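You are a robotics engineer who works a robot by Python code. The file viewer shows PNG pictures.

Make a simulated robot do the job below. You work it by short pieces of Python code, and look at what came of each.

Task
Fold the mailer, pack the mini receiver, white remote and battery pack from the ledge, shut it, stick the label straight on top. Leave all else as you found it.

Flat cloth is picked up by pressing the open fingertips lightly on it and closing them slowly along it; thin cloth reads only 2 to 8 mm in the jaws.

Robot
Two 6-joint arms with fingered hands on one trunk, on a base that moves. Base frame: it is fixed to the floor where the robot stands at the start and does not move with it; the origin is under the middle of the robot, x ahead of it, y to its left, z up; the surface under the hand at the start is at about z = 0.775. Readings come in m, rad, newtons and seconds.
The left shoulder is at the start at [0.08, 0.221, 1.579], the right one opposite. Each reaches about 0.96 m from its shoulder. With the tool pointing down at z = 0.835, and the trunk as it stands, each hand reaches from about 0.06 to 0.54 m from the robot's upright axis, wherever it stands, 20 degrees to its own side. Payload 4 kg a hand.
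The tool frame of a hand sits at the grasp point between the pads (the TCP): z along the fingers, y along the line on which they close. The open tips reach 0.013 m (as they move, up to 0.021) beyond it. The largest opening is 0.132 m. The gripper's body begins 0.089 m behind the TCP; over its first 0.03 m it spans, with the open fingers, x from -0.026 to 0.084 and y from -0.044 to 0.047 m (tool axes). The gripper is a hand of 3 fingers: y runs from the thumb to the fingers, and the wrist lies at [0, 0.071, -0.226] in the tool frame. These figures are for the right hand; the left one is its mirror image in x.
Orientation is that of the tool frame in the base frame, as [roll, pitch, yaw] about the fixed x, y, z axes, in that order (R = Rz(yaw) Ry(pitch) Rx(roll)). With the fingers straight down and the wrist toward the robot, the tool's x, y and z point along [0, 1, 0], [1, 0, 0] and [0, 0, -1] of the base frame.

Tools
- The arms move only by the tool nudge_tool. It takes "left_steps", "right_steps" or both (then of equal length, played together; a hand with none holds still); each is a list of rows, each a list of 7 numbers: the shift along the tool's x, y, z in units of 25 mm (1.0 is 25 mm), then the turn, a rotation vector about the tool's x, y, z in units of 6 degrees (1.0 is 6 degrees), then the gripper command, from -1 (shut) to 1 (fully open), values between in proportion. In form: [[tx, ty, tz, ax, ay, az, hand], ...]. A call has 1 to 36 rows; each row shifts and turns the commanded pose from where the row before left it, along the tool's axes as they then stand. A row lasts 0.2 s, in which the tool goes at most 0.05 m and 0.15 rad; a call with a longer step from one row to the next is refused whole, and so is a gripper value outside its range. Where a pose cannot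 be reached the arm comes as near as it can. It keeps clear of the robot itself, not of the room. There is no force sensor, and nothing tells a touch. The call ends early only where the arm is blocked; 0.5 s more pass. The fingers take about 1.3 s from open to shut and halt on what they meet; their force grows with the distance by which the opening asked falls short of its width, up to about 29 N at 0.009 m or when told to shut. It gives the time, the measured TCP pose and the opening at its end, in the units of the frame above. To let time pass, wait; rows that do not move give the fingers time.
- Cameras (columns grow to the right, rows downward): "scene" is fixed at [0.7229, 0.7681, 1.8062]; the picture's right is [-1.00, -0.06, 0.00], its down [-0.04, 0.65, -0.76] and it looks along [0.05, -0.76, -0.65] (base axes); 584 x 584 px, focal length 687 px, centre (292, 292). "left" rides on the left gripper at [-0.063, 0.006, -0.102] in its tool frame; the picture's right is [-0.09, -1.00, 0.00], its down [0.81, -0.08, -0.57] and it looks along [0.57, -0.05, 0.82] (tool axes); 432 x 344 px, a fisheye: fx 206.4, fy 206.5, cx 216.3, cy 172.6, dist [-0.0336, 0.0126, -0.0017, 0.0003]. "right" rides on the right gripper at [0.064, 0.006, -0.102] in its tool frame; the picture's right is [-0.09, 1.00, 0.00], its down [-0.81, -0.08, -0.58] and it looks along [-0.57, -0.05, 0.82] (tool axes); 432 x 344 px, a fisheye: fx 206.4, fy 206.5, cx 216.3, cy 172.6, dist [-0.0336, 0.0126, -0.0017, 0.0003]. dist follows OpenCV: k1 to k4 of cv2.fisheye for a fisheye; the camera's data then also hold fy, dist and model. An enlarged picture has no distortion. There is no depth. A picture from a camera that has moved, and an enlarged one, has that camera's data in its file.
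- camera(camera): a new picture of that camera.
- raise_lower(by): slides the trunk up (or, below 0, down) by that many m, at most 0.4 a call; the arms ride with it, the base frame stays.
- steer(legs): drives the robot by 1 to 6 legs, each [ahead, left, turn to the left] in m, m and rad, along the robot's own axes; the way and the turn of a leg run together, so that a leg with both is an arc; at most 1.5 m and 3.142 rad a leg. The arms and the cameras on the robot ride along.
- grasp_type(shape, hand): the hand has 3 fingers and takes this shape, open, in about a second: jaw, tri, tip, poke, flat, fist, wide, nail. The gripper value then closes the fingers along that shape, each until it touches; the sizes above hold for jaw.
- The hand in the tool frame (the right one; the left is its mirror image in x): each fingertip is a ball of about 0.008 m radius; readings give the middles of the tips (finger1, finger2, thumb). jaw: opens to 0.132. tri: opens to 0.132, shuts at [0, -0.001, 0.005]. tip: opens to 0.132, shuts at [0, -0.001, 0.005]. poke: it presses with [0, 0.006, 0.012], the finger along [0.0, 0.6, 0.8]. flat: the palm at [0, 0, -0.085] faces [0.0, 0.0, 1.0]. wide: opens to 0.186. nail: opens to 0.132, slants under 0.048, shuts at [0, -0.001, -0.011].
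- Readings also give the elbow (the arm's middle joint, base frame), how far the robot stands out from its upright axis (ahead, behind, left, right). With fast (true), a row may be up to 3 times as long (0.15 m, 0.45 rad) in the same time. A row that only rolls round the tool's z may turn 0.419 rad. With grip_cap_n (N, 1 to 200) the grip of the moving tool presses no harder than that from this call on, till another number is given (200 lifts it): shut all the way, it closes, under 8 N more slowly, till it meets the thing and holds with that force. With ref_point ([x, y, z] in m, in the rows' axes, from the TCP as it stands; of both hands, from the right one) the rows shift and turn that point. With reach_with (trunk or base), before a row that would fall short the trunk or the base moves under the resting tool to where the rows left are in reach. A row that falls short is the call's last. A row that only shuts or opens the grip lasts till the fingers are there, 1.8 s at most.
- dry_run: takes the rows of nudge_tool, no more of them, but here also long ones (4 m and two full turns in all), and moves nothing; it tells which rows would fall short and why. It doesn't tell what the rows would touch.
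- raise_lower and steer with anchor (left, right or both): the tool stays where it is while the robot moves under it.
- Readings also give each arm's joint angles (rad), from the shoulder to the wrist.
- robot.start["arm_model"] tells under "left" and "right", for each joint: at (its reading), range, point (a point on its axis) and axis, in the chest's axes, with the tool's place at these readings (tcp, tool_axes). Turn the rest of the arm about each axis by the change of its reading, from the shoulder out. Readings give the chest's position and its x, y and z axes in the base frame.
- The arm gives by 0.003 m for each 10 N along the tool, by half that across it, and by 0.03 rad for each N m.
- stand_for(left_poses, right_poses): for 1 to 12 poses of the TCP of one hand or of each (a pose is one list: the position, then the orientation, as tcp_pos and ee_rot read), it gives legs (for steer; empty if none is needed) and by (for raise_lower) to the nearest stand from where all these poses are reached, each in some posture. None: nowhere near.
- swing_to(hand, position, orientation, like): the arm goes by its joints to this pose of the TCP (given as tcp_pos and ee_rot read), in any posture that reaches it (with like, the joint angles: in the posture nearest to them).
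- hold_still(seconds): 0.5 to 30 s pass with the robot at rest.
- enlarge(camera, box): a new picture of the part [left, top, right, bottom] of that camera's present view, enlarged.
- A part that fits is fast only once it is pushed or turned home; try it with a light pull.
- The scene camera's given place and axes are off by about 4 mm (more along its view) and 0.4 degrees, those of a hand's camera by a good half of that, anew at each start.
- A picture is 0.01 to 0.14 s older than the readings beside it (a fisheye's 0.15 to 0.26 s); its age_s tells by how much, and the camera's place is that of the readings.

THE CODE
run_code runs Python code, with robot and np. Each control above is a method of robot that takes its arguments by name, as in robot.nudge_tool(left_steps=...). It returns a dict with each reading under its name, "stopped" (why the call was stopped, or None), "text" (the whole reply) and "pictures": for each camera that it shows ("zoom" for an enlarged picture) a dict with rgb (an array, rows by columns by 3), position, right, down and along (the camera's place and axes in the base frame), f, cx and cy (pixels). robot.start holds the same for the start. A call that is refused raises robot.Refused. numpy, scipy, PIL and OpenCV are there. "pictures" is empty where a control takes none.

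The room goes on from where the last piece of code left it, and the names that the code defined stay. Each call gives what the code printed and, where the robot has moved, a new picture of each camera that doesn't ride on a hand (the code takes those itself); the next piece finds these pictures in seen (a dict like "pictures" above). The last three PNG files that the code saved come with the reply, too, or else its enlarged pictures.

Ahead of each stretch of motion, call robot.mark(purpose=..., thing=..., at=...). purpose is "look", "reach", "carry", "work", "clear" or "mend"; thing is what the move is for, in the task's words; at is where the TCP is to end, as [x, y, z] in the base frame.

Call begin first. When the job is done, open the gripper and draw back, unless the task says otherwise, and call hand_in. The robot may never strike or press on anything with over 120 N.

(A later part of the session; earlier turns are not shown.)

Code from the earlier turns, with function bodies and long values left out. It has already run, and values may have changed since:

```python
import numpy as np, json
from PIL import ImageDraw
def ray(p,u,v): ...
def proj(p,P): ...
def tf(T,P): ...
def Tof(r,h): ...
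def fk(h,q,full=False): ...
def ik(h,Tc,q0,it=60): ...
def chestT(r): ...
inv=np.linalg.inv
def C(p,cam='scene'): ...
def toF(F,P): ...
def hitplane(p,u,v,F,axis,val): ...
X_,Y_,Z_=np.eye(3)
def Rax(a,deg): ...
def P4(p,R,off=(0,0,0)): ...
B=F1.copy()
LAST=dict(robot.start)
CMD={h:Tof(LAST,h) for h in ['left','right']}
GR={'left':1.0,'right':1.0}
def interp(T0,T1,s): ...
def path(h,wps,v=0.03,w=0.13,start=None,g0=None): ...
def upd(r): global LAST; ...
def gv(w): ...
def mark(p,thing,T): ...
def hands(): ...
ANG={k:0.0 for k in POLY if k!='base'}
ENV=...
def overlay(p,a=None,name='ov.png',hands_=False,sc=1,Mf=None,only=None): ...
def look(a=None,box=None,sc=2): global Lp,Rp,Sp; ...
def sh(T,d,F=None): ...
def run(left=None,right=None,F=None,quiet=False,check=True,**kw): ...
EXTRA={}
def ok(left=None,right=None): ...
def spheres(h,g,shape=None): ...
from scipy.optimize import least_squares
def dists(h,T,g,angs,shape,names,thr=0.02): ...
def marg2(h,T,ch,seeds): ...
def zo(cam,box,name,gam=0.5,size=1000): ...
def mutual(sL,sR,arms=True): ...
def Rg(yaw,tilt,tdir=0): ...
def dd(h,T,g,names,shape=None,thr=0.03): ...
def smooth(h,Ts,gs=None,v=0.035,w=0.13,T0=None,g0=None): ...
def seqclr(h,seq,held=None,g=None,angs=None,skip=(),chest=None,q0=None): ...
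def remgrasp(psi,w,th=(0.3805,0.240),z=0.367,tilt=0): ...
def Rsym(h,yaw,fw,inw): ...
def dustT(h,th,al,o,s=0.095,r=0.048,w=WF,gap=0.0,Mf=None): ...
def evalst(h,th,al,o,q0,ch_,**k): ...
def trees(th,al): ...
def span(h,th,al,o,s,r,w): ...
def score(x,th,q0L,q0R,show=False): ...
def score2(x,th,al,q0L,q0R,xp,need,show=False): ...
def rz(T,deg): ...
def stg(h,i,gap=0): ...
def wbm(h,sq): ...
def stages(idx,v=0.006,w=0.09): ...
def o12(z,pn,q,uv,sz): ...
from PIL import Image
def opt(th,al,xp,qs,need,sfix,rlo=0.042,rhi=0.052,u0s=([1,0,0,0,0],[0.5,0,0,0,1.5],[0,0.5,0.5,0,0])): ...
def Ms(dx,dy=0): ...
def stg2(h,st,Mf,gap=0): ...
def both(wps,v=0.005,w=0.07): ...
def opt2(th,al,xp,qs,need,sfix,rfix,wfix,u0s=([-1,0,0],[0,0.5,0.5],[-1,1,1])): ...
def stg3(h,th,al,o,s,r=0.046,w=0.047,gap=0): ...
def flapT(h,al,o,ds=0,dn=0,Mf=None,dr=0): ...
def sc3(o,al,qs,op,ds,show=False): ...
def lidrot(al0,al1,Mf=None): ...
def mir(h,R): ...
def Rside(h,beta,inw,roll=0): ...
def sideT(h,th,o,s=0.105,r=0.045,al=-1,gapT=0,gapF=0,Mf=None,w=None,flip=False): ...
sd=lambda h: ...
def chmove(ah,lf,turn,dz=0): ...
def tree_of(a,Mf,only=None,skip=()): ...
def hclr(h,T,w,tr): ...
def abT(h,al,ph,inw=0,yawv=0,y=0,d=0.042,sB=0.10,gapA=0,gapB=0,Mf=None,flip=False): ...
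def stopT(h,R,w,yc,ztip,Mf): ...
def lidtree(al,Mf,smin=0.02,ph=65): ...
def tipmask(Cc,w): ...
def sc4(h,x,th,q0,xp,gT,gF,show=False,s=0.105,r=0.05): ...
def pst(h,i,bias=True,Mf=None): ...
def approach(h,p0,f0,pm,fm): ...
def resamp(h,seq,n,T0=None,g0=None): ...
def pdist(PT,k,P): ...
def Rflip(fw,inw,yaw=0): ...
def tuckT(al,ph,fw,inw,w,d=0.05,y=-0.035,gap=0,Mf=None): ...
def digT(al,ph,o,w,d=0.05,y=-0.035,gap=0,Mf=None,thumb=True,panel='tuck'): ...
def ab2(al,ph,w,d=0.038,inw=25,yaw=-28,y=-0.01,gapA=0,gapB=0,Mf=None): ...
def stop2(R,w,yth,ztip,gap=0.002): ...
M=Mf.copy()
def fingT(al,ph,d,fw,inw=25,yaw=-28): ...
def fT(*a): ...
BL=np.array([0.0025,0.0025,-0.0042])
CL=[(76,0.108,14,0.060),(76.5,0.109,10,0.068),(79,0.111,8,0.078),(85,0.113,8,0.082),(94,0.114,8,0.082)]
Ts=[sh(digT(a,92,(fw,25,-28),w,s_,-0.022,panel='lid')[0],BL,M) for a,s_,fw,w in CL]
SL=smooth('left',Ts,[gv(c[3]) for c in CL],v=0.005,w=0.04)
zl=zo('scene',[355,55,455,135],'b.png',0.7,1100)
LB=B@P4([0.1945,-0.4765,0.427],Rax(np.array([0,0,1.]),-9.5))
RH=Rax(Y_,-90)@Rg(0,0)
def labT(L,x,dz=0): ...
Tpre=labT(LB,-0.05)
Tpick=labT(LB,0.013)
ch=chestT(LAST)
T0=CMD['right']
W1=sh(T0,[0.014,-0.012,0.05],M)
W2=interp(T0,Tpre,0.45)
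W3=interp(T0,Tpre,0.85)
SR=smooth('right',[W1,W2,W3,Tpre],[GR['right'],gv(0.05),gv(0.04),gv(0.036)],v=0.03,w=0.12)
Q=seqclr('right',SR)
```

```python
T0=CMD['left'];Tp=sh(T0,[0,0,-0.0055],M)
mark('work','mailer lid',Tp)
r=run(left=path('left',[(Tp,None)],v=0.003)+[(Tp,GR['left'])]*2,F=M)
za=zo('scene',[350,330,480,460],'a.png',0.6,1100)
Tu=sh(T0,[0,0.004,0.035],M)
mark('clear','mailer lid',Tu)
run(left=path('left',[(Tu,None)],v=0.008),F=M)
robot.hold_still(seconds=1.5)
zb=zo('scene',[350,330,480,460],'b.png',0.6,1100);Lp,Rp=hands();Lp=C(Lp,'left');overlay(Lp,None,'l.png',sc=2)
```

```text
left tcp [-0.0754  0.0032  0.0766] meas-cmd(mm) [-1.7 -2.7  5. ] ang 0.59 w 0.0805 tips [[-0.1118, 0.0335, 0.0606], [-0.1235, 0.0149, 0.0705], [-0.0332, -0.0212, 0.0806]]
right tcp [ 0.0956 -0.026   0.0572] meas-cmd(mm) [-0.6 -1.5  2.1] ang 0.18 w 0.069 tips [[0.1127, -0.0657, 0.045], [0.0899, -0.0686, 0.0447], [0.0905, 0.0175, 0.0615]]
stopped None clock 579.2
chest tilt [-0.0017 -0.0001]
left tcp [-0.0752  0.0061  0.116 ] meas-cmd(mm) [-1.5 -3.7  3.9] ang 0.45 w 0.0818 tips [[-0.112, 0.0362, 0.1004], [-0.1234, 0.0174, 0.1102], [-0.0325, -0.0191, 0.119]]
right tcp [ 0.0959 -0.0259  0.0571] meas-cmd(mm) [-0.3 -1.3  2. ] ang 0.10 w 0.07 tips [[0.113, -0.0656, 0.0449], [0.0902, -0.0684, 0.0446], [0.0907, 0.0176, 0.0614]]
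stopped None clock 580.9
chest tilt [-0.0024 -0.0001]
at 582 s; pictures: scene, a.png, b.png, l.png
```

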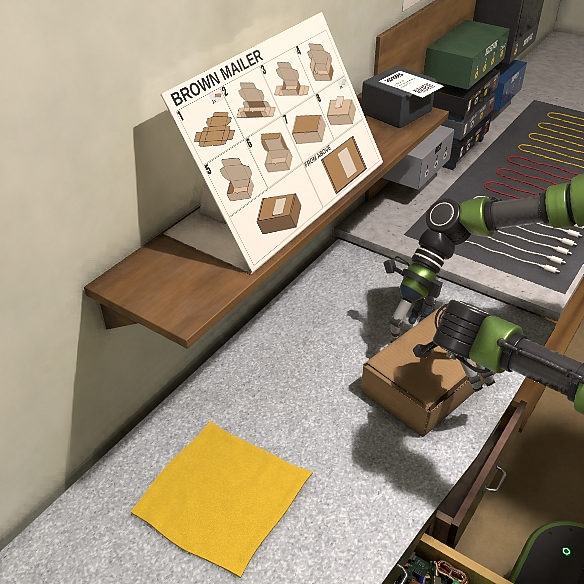

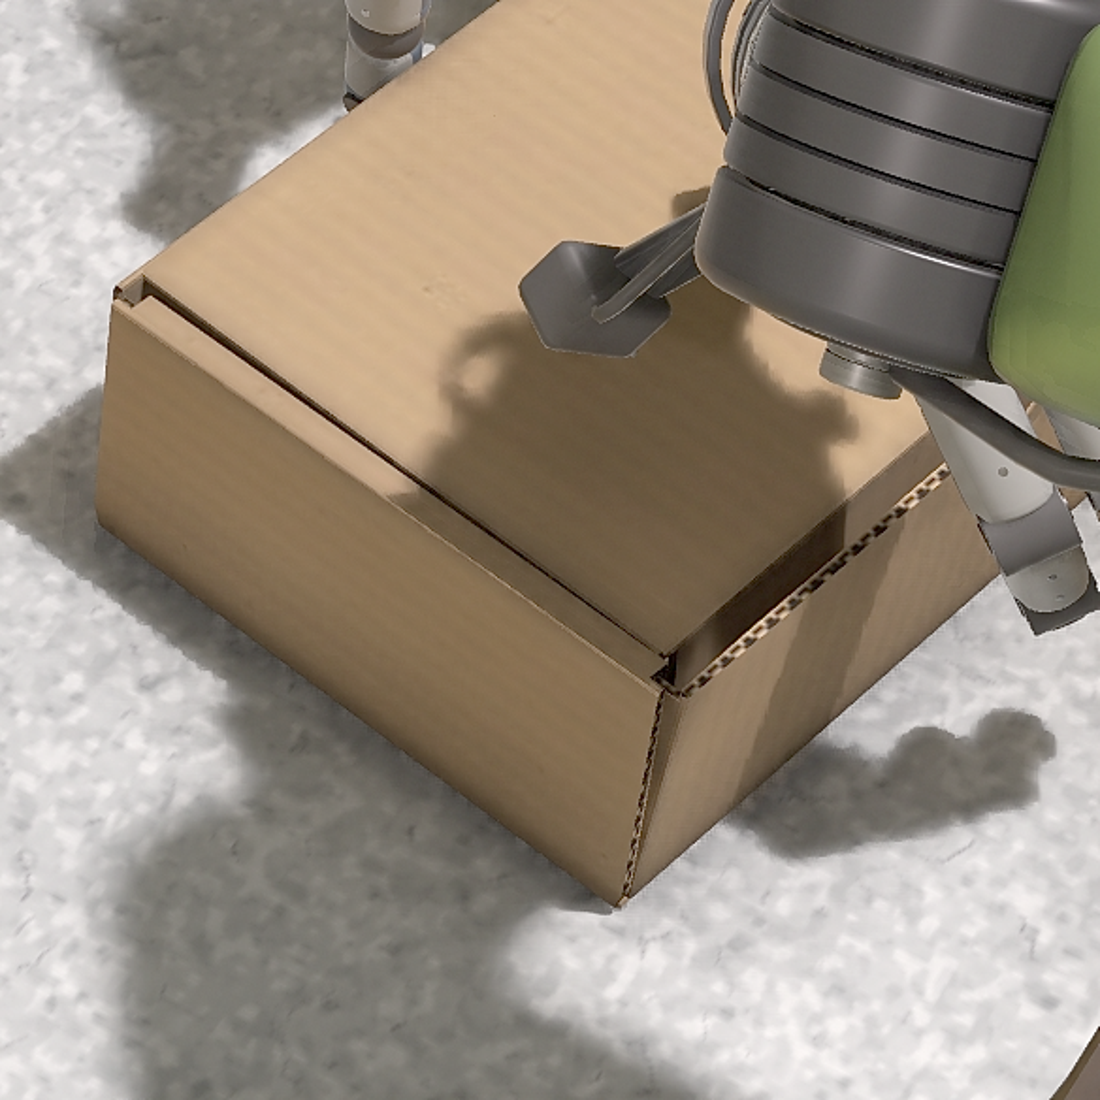

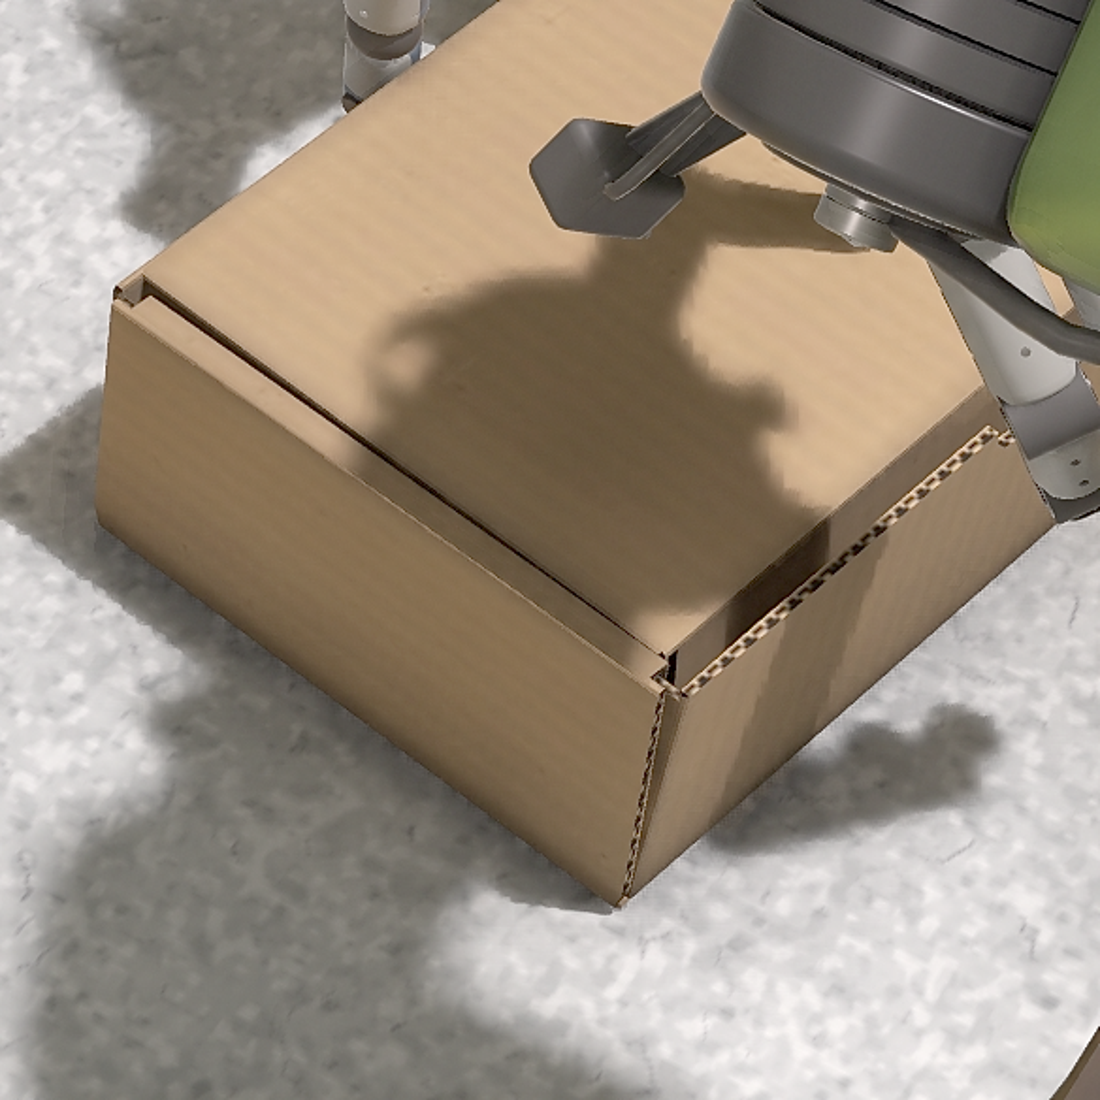

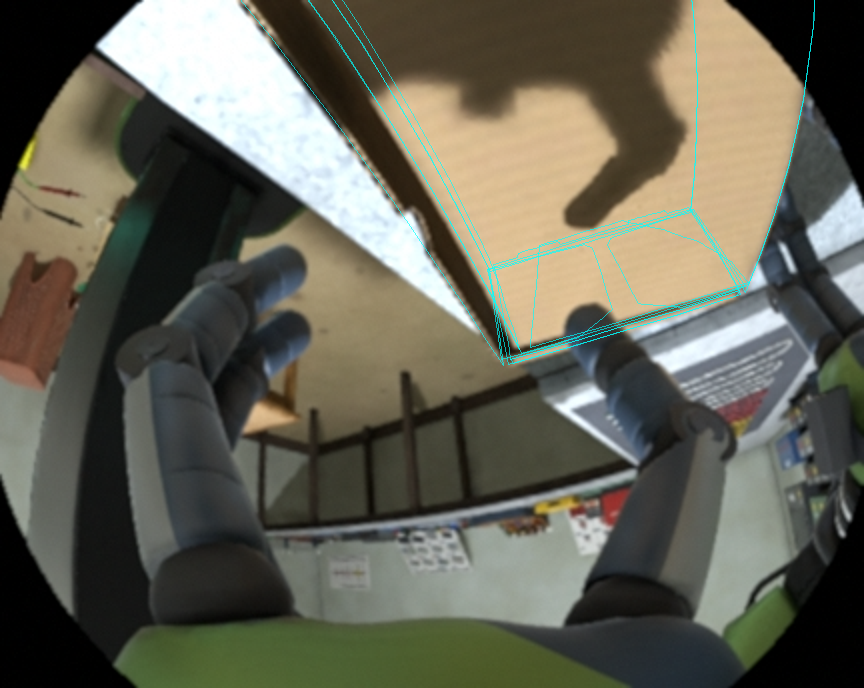

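```python
ANG.update(lid=95,tuck=86)
LL=0.115
def placeL(tilt,lift=0,y=-0.019,xf=0.0645):
    return M@P4([xf,y,0.0748+lift],Rax(Y_,tilt))@P4([-LL,0,0],np.eye(3))
for tilt in (15,20,25):
    T=labT(placeL(tilt),0.013);m,j,q=marg2('right',T,ch,[np.array([0.1,-0.1,0,1.5,0.0,-0.8,0.])])
    print(tilt,toF(M,T[:3,3]),round(m,2),j,q.round(2),np.round(fk('right',q,True)[1][3],3),list(dists('right',T,gv(0.002),None,None,['lid','front'],0.03).items())[:3],list(dists('right',T,gv(0.02),None,None,['lid','front'],0.03).items())[:2])
TR_=labT(placeL(20),0.013)
for o in ((100,10,25),(110,5,30),(120,5,30),(90,0,25)):
    T=M@P4([0.05,-0.02,0.088],Rsym('left',*o));m,j,q=marg2('left',T,ch,[np.array([0.1,0.1,0,1.2,1.0,-1.2,1.5])]);print(o,round(m,2),j,q.round(2),mutual([(T,gv(0.006))],[(TR_,gv(0.002))]))
```

```text
15 [-0.0386 -0.019   0.1024] 0.92 1 [-0.95 -0.05  0.    1.26 -0.65 -1.05  1.45] [ 0.087 -0.206 -0.376] [('t2-front', -8), ('t1-front', -4), ('t2-lid', -2)] [('t2-front', -8), ('t2-lid', -7)]
20 [-0.0358 -0.019   0.1113] 0.9 6 [-0.91 -0.07  0.    1.36 -0.53 -1.11  1.32] [ 0.084 -0.211 -0.376] [('t1-front', 1), ('t2-front', 2), ('t2-lid', 9)] [('t2-front', -2), ('t1-front', 1)]
25 [-0.0322 -0.019   0.1199] 0.82 6 [-0.87 -0.07  0.    1.44 -0.41 -1.19  1.2 ] [ 0.084 -0.212 -0.376] [('t1-front', 13), ('t2-front', 14), ('t2-lid', 20)] [('t1-front', 10), ('t2-front', 11)]
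(100, 10, 25) 0.59 4 [-0.16  0.36  0.    0.82  1.23 -1.29  1.15] [43]
(110, 5, 30) 0.48 4 [-0.13  0.41  0.    0.7   1.33 -1.25  1.28] [40]
(120, 5, 30) 0.57 4 [-0.14  0.35  0.    0.8   1.34 -1.15  1.45] [33]
(90, 0, 25) 0.25 4 [-0.16  0.57  0.    0.48  1.17 -1.4   1.07] [51]
at 582 s; pictures: none, as the robot has not moved
```

```python
OL=(105,10,25)
Tw=M@P4([0.05,0.075,0.16],Rsym('left',*OL))
Wl=interp(CMD['left'],Tw,0.45);Wl[:3,3]=tf(M,[-0.035,0.06,0.15])
SL=smooth('left',[Wl,Tw],[gv(0.045),gv(0.010)],v=0.015,w=0.08);SL=[(CMD['left'],GR['left'])]*2+SL
seqclr('left',SL);print(ok(left=SL,right=SR),mutual(SL,SR))
mark('reach','label',Tpre)
run(left=SL,right=SR,F=B)
robot.hold_still(seconds=0.5)
Lp,Rp=hands();Lp=C(Lp,'left');Rp=C(Rp,'right')
def drawL(p,L,name,sc=2):
    I=Image.fromarray(p['rgb']);I=I.resize((I.width*sc,I.height*sc),Image.BICUBIC);d=ImageDraw.Draw(I,'RGBA')
    P=np.array([[0,0.0385,0],[LL,0.0385,0],[LL,-0.0385,0],[0,-0.0385,0],[0,0.0385,0]]);P=np.concatenate([P[i]+(P[i+1]-P[i])*np.linspace(0,1,8)[:,None] for i in range(4)])
    d.line([tuple(x) for x in proj(p,tf(L,P))*sc],fill=(255,0,255,200));I.save(name)
drawL(Rp,LB,'r.png');zr=zo('right',[130,70,330,230],'a.png',0.8,1000);overlay(Lp,None,'l.png',sc=2)
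```

```text
left 14 rows; max err 0.0000 margins [1.73 1.08 0.92 1.69 0.5  0.61] maxstep 0.09 q_end [ 0.04  0.29  0.    1.15  1.17 -1.51  1.39]
['front 30', 'front 30', 'front 28', 'front 28', 'front 33', 'lid 42', 'lid 47', 'lid 51', 'lid 54', 'lid 57', 'lid 60', 'lid 63', 'lid 65', 'lid 65']
['every row is in reach']
True [78, 86, 83, 81, 84, 92, 108, 129, 150, 173, 198, 224, 250, 276, 294, 309, 320, 326, 332]
left tcp [ 0.0305 -0.0659  0.1648] meas-cmd(mm) [-2.7 -2.2  2.8] ang 0.49 w 0.0091 tips [[0.0427, -0.0561, 0.1549], [0.0196, -0.0577, 0.1526], [0.0305, -0.0801, 0.1672]]
right tcp [ 0.1413 -0.4692  0.4305] meas-cmd(mm) [ 0.8 -1.8  3.5] ang 0.34 w 0.0363 tips [[0.1479, -0.4585, 0.4574], [0.1442, -0.4821, 0.456], [0.145, -0.4699, 0.4039]]
stopped None clock 587.4
chest tilt [-0.0024  0.0002]
at 588 s; pictures: scene, r.png, a.png, l.png
```

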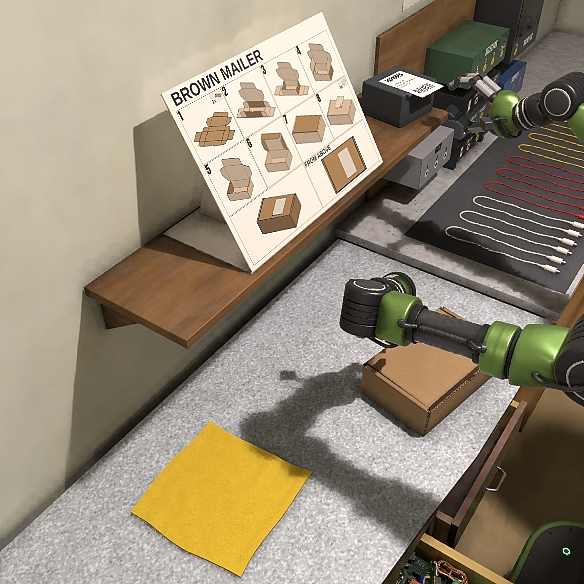

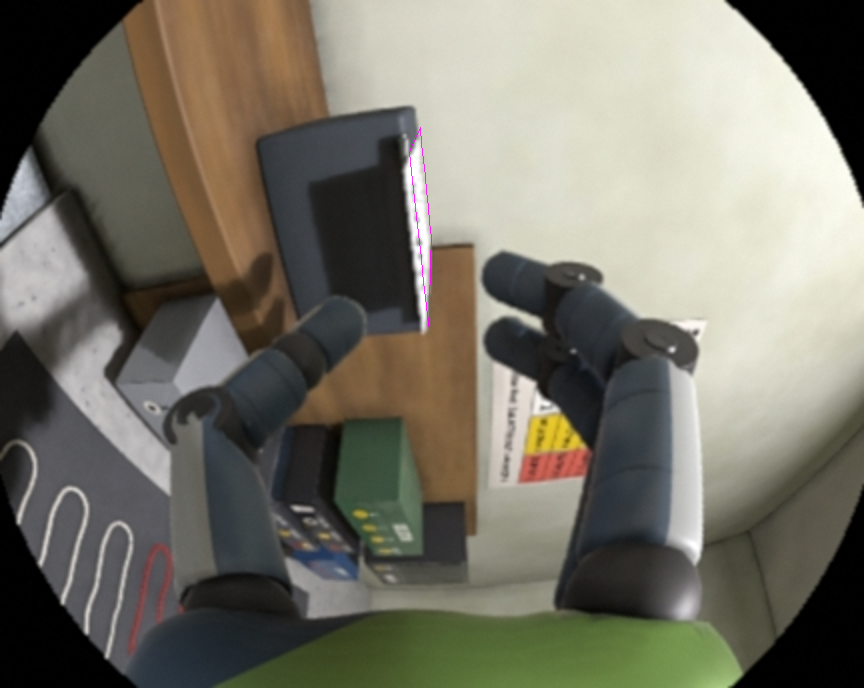

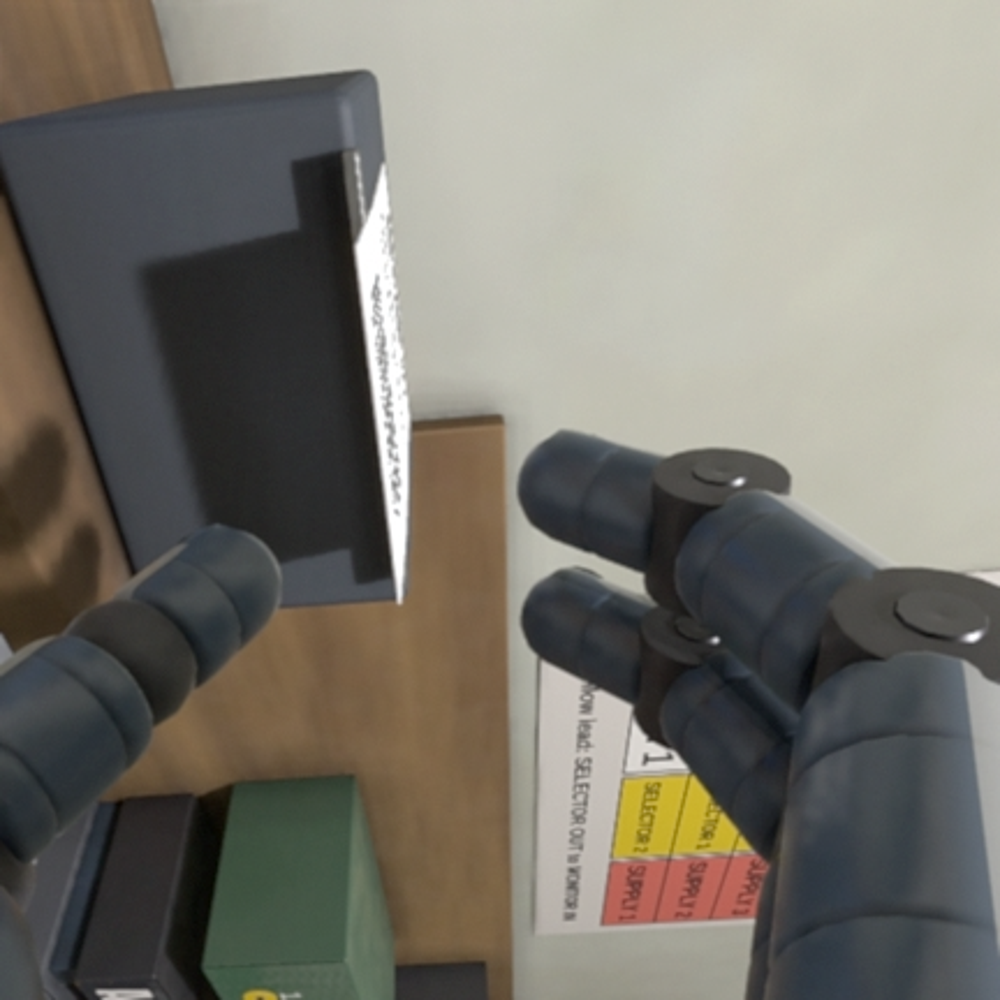

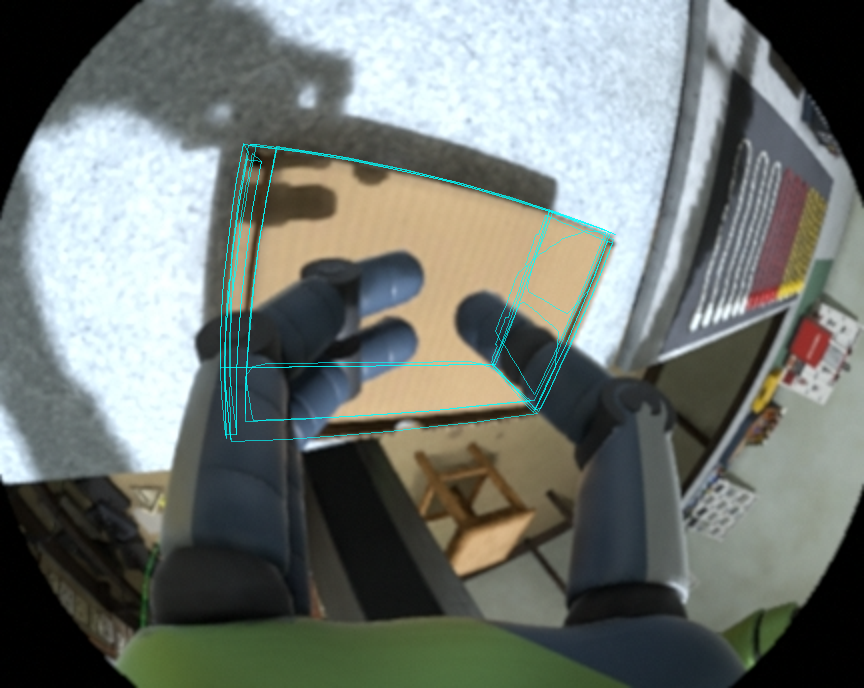

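```python
kl=zl['rgb'].shape[1]/1100;kr=zr['rgb'].shape[1]/1000
def corners(L,l,w): return tf(L,np.array([[0,w/2,0],[l,w/2,0],[0,-w/2,0],[l,-w/2,0]]))
ul=np.array([(741,577),(260,399),(975,453),(498,284)])*kl;ur=np.array([(356,247),(383,165),(400,603)])*kr
def mkL(x): return B@P4(x[:3],Rax(np.array([0,0,1.]),x[3]))
def f(x):
    P=corners(mkL(x),x[4],x[5]);return np.r_[((proj(zl,P+x[6:9])-ul)/kl).ravel()/2,((proj(zr,P[:3])-ur)/kr).ravel()/3,x[6:9]/0.003]
s=least_squares(f,[0.1945,-0.4765,0.427,-9.5,0.115,0.077,0,0,0],x_scale=[.001,.001,.001,1,.001,.001,.001,.001,.001]);print(s.x.round(4),f(s.x).round(1))
LB=mkL(s.x);LL,LW=s.x[4:6]
print('lip front-left',toF(LB,hitplane(zl,598*kl,560*kl,LB[:3,3]+s.x[6:9]-np.array([0,0,0.001]),np.array([0,0,1.]))-s.x[6:9]) if 'hitplane' in globals() else '')
```

```text
[ 0.1977 -0.4841  0.4243 -9.8476  0.1154  0.0758 -0.0007  0.0004 -0.0005] [ 0.  -1.2 -0.4  0.1  0.5 -0.2 -0.2  1.4  0.1 -0.6 -0.   0.6 -0.2  0.3 -0.2  0.1 -0.2]
Traceback (most recent call last):
  File "code477", line 9, in <module>
    print('lip front-left',toF(LB,hitplane(zl,598*kl,560*kl,LB[:3,3]+s.x[6:9]-np.array([0,0,0.001]),np.array([0,0,1.]))-s.x[6:9]) if 'hitplane' in globals() else '')
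                                  ~~~~~~~~^^^^^^^^^^^^^^^^^^^^^^^^^^^^^^^^^^^^^^^^^^^^^^^^^^^^^^^^^^^^^^^^^^^^^^^^^^^^^
TypeError: hitplane() missing 1 required positional argument: 'val'
at 588 s; pictures: none, as the robot has not moved
```

```python
def hitL(p,u,v,zz=0):
    o=tf(inv(LB),np.array(p['position'])-s.x[6:9]);d=ray(p,u,v);d=d[1] if isinstance(d,tuple) else d;d=LB[:3,:3].T@np.asarray(d);return (o+d*(zz-o[2])/d[2]).round(4)
print('lip front',hitL(zl,598*kl,559*kl,-0.0005),hitL(zl,905*kl,400*kl,-0.0005),'lip back',hitL(zl,566*kl,547*kl,-0.0005))
Tpick=labT(LB,0.0105)
for w in (0.03,0.001):
    Cc,Rr=spheres('right',gv(w));P=tf(inv(LB)@Tpick,Cc);i=np.argsort(-(P[:,0]+Rr))[:8];print(w,[(P[j].round(3).tolist(),float(Rr[j])) for j in i])
print(dd('right',Tpick,gv(0.03),['ledge','printer','board'],thr=0.06))
```

```text
lip front [ 0.0241  0.0499 -0.0005] [ 0.0248 -0.0497 -0.0005] lip back [ 0.0316  0.0498 -0.0005]
0.03 [([0.022, -0.017, 0.024], 0.001), ([0.022, -0.007, 0.024], 0.001), ([0.022, 0.017, 0.024], 0.001), ([0.022, 0.007, 0.024], 0.001), ([0.021, -0.005, -0.028], 0.001), ([0.021, 0.005, -0.028], 0.001), ([0.011, 0.012, 0.023], 0.008), ([0.011, -0.012, 0.023], 0.008)]
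0.001 [([0.022, -0.017, 0.009], 0.001), ([0.022, -0.007, 0.009], 0.001), ([0.022, 0.017, 0.009], 0.001), ([0.022, 0.007, 0.009], 0.001), ([0.021, 0.005, -0.013], 0.001), ([0.021, -0.005, -0.013], 0.001), ([0.011, -0.012, 0.009], 0.008), ([0.011, 0.012, 0.009], 0.008)]
{'ledge': ('t1', np.float64(19.1)), 'printer': ('nail', np.float64(9.6))}
at 588 s; pictures: none, as the robot has not moved
```

```python
BRb=np.array([-0.0008,0.0018,-0.0035])
Tg=sh(Tpick,BRb,B);Tm=sh(labT(LB,-0.02),BRb,B)
SR=smooth('right',[Tm,Tg],[gv(0.028),gv(0.022)],v=0.012,w=0.1);print(len(SR))
mark('reach','label',Tg)
run(right=SR,F=LB,grip_cap_n=7)
robot.hold_still(seconds=0.5)
Rp=C(hands()[1],'right');drawL(Rp,LB,'r.png');zr=zo('right',[150,80,290,220],'a.png',0.8,900);z2=zo('scene',[385,55,475,135],'b.png',0.7,1000)
```

```text
6
left tcp [-0.2361  0.3835 -0.2596] meas-cmd(mm) [-2.1 -2.6  2.7] ang 0.49 w 0.0091 tips [[-0.2257, 0.3952, -0.2695], [-0.2482, 0.3897, -0.2719], [-0.2337, 0.3695, -0.2572]]
right tcp [ 0.005   0.0015 -0.0003] meas-cmd(mm) [ 0.3 -0.2  3.2] ang 0.22 w 0.0224 tips [[0.0101, 0.0128, 0.019], [0.0098, -0.011, 0.0193], [0.009, 0.0014, -0.0196]]
stopped None clock 589.6
chest tilt [-0.0028  0.0003]
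at 590 s; pictures: scene, r.png, a.png, b.png
```

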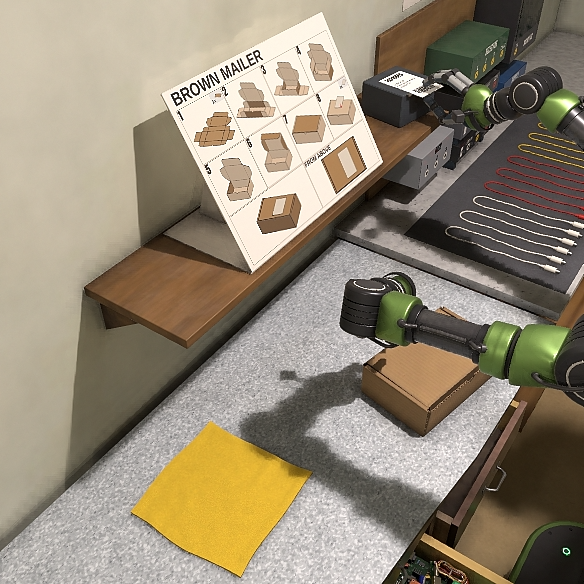

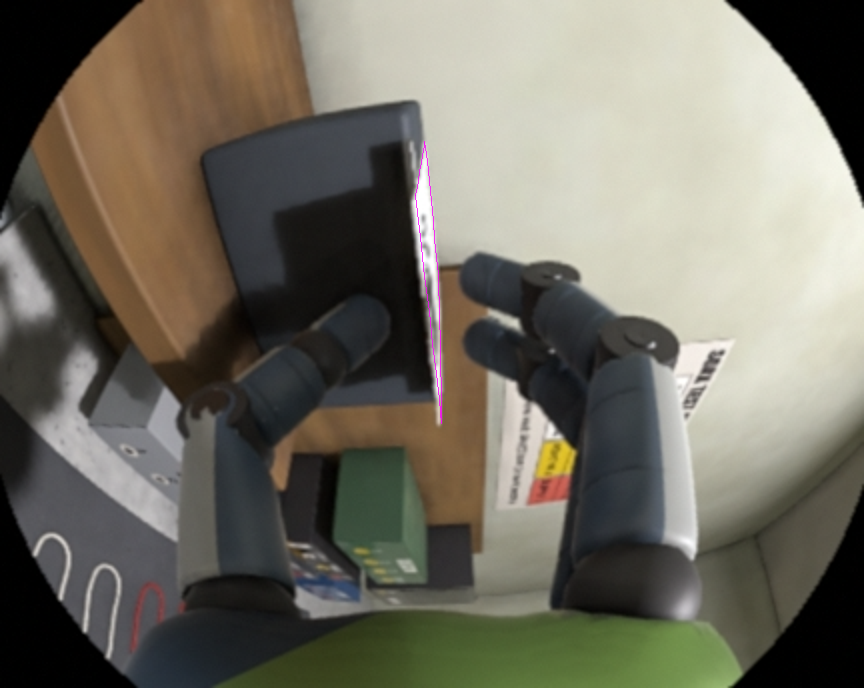

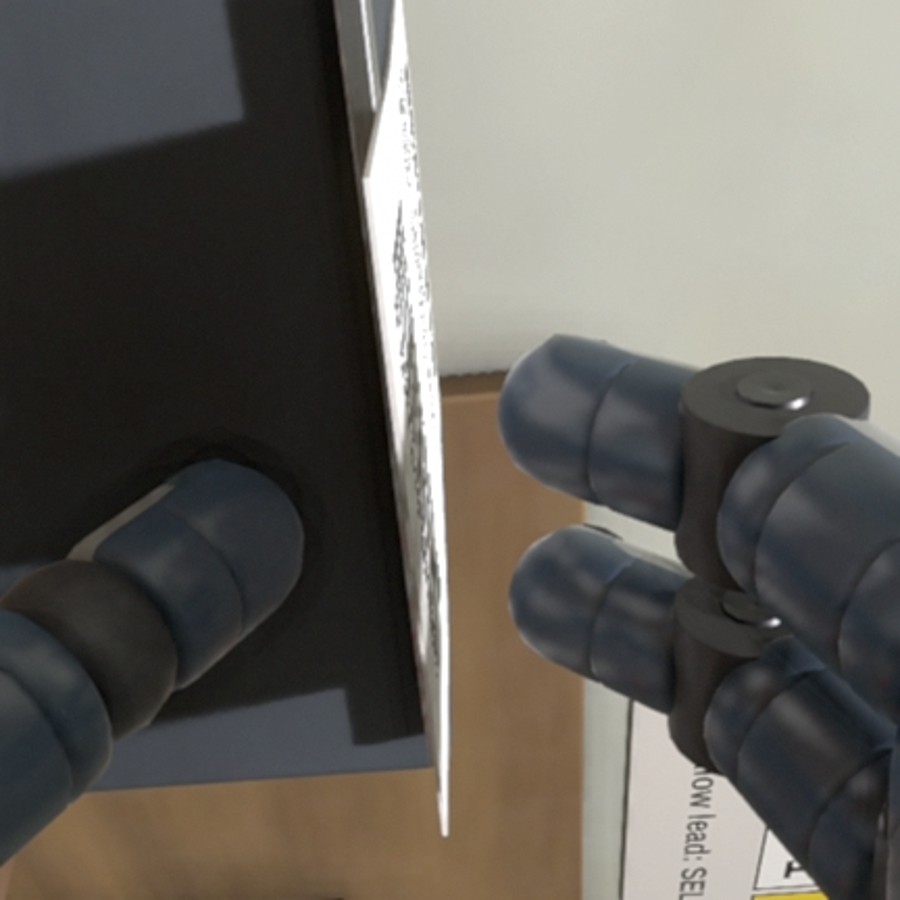

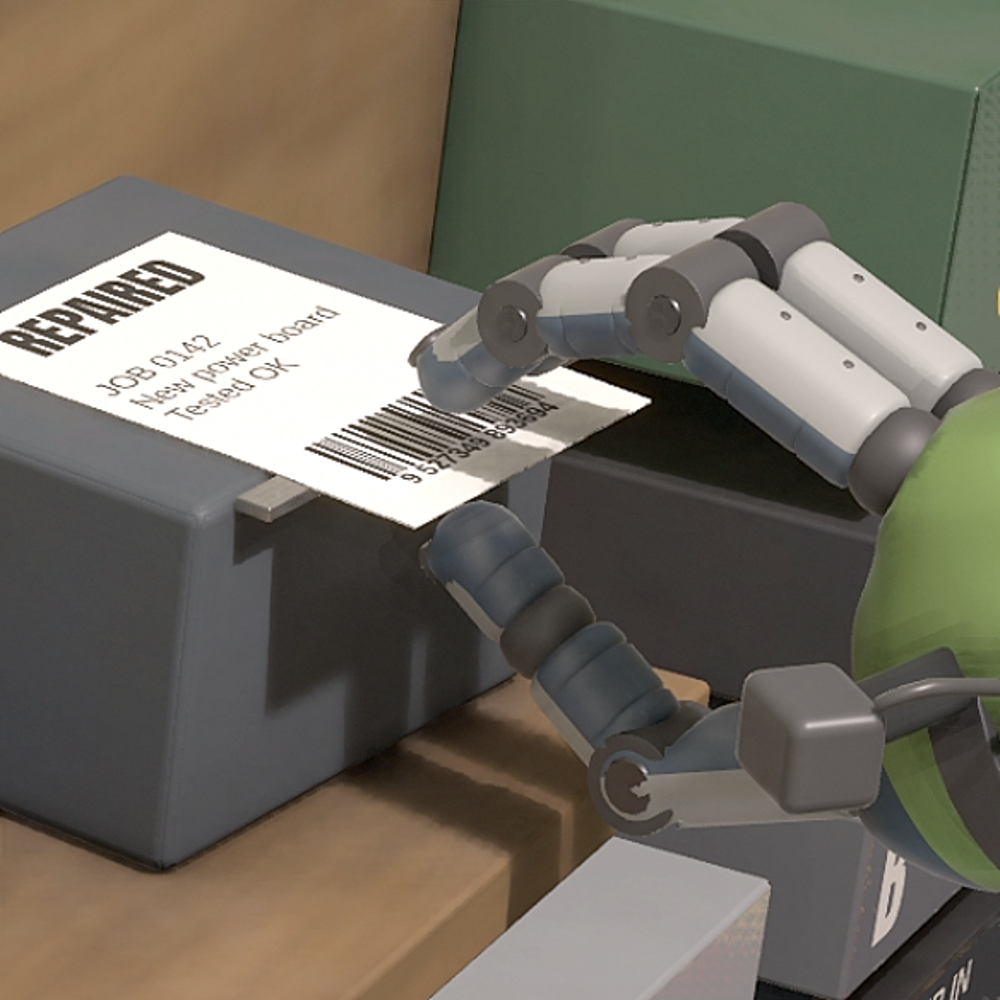

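```python
T0=CMD['right']
mark('reach','label',T0)
run(right=[(T0,-1)],F=LB,grip_cap_n=7)
r=upd(robot.hold_still(seconds=0.7));print(np.round(LAST['right_fingertips'],4).tolist(),LAST['right_gripper_width'])
Rp=C(hands()[1],'right');drawL(Rp,LB,'r.png');zr=zo('right',[150,80,290,220],'a.png',0.8,900);z2=zo('scene',[370,55,460,135],'b.png',0.7,1000)
```

```text
left tcp [-0.2359  0.3835 -0.2598] meas-cmd(mm) [-1.9 -2.6  2.5] ang 0.49 w 0.0091 tips [[-0.2255, 0.3952, -0.2697], [-0.248, 0.3898, -0.2721], [-0.2335, 0.3696, -0.2574]]
right tcp [ 0.0065  0.0011 -0.0017] meas-cmd(mm) [ 1.8 -0.5  1.8] ang 0.18 w 0.0 tips [[0.0117, 0.0133, 0.0067], [0.0116, -0.0116, 0.0062], [0.0094, 0.0008, -0.0079]]
stopped None clock 591.6
chest tilt [-0.0029  0.0003]
[[0.0122, 0.0084, 0.0052], [-0.0117, 0.0069, 0.0062], [-0.0002, -0.0054, 0.0034]] 0.0
at 592 s; pictures: scene, r.png, a.png, b.png
```

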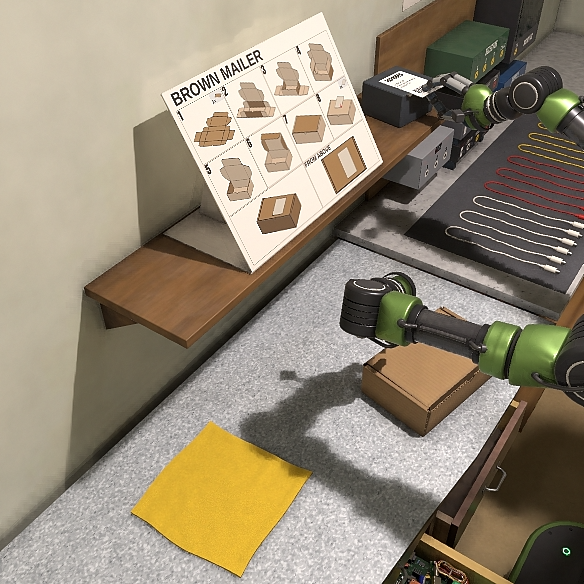

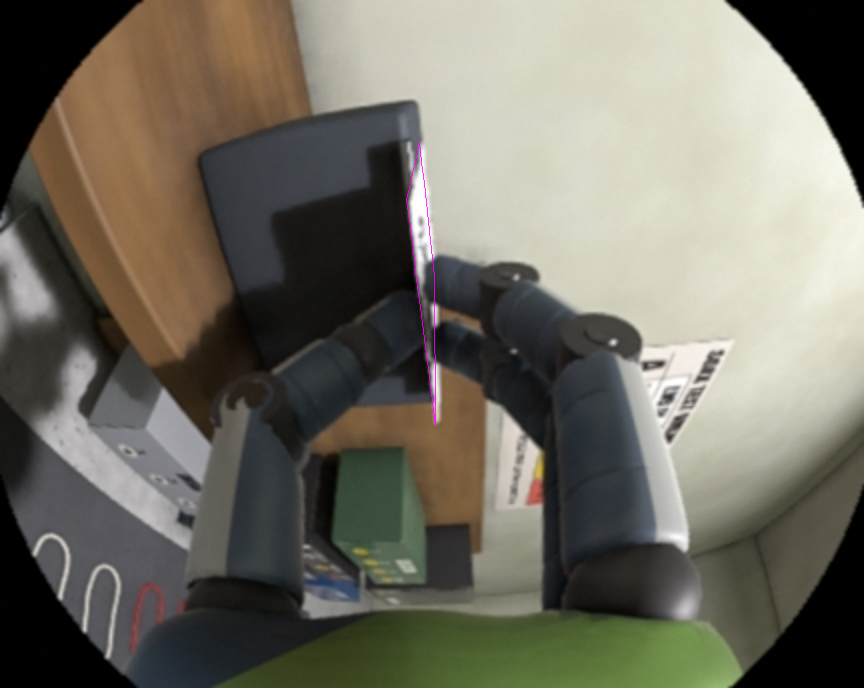

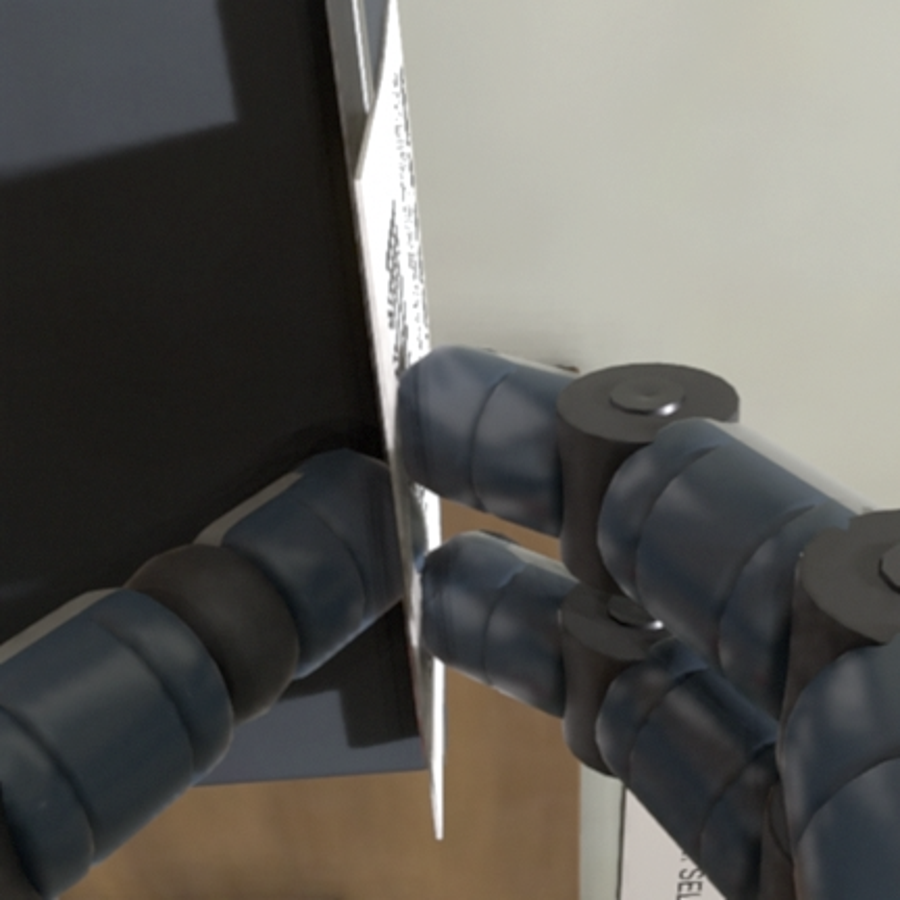

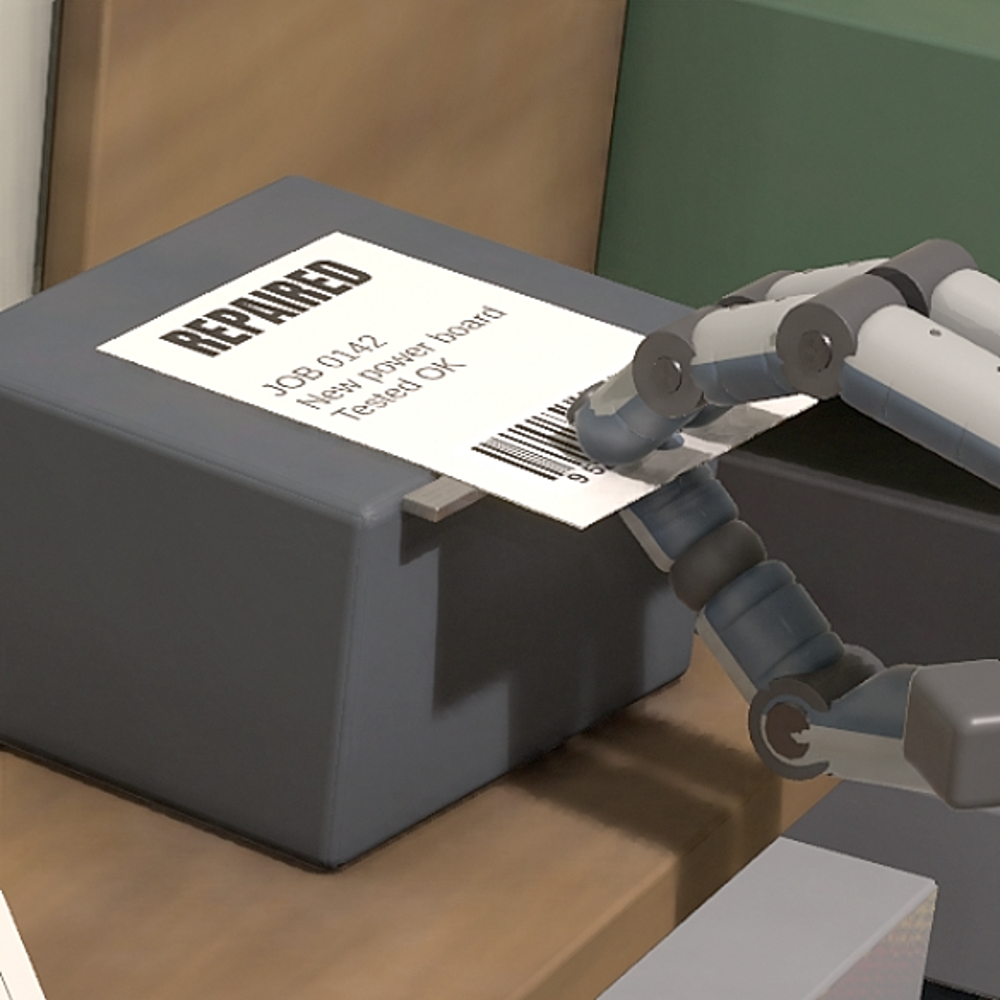

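```python
T0=CMD['right'];T1=sh(T0,[-0.006,0,0.012],LB);T2=sh(T0,[-0.03,0,0.035],LB)
SR=smooth('right',[T1,T2],v=0.007,w=0.1)
mark('carry','label',T2)
run(right=SR,F=LB)
r=upd(robot.hold_still(seconds=0.5));print(np.round(LAST['right_fingertips'],4).tolist(),LAST['right_gripper_width'])
Lh=Tof(LAST,'right')@inv(labT(LB,0.0112))@LB
Rp=C(hands()[1],'right');drawL(Rp,Lh,'r.png');zr=zo('right',[140,50,320,230],'a.png',0.8,900);z2=zo('scene',[360,45,460,135],'b.png',0.7,1000)
```

```text
left tcp [-0.2364  0.3835 -0.2595] meas-cmd(mm) [-2.4 -2.6  2.8] ang 0.49 w 0.0091 tips [[-0.226, 0.3952, -0.2694], [-0.2485, 0.3897, -0.2718], [-0.234, 0.3695, -0.2571]]
right tcp [-0.0237  0.0018  0.0338] meas-cmd(mm) [1.6 0.2 2.3] ang 0.14 w 0.0 tips [[-0.0186, 0.0142, 0.0404], [-0.0174, -0.0099, 0.0406], [-0.0203, 0.0016, 0.0284]]
stopped None clock 594.0
chest tilt [-0.0024  0.0002]
[[0.0124, 0.0066, 0.0051], [-0.0117, 0.0069, 0.0062], [-0.0002, -0.0054, 0.0034]] 0.0
at 595 s; pictures: scene, r.png, a.png, b.png
```

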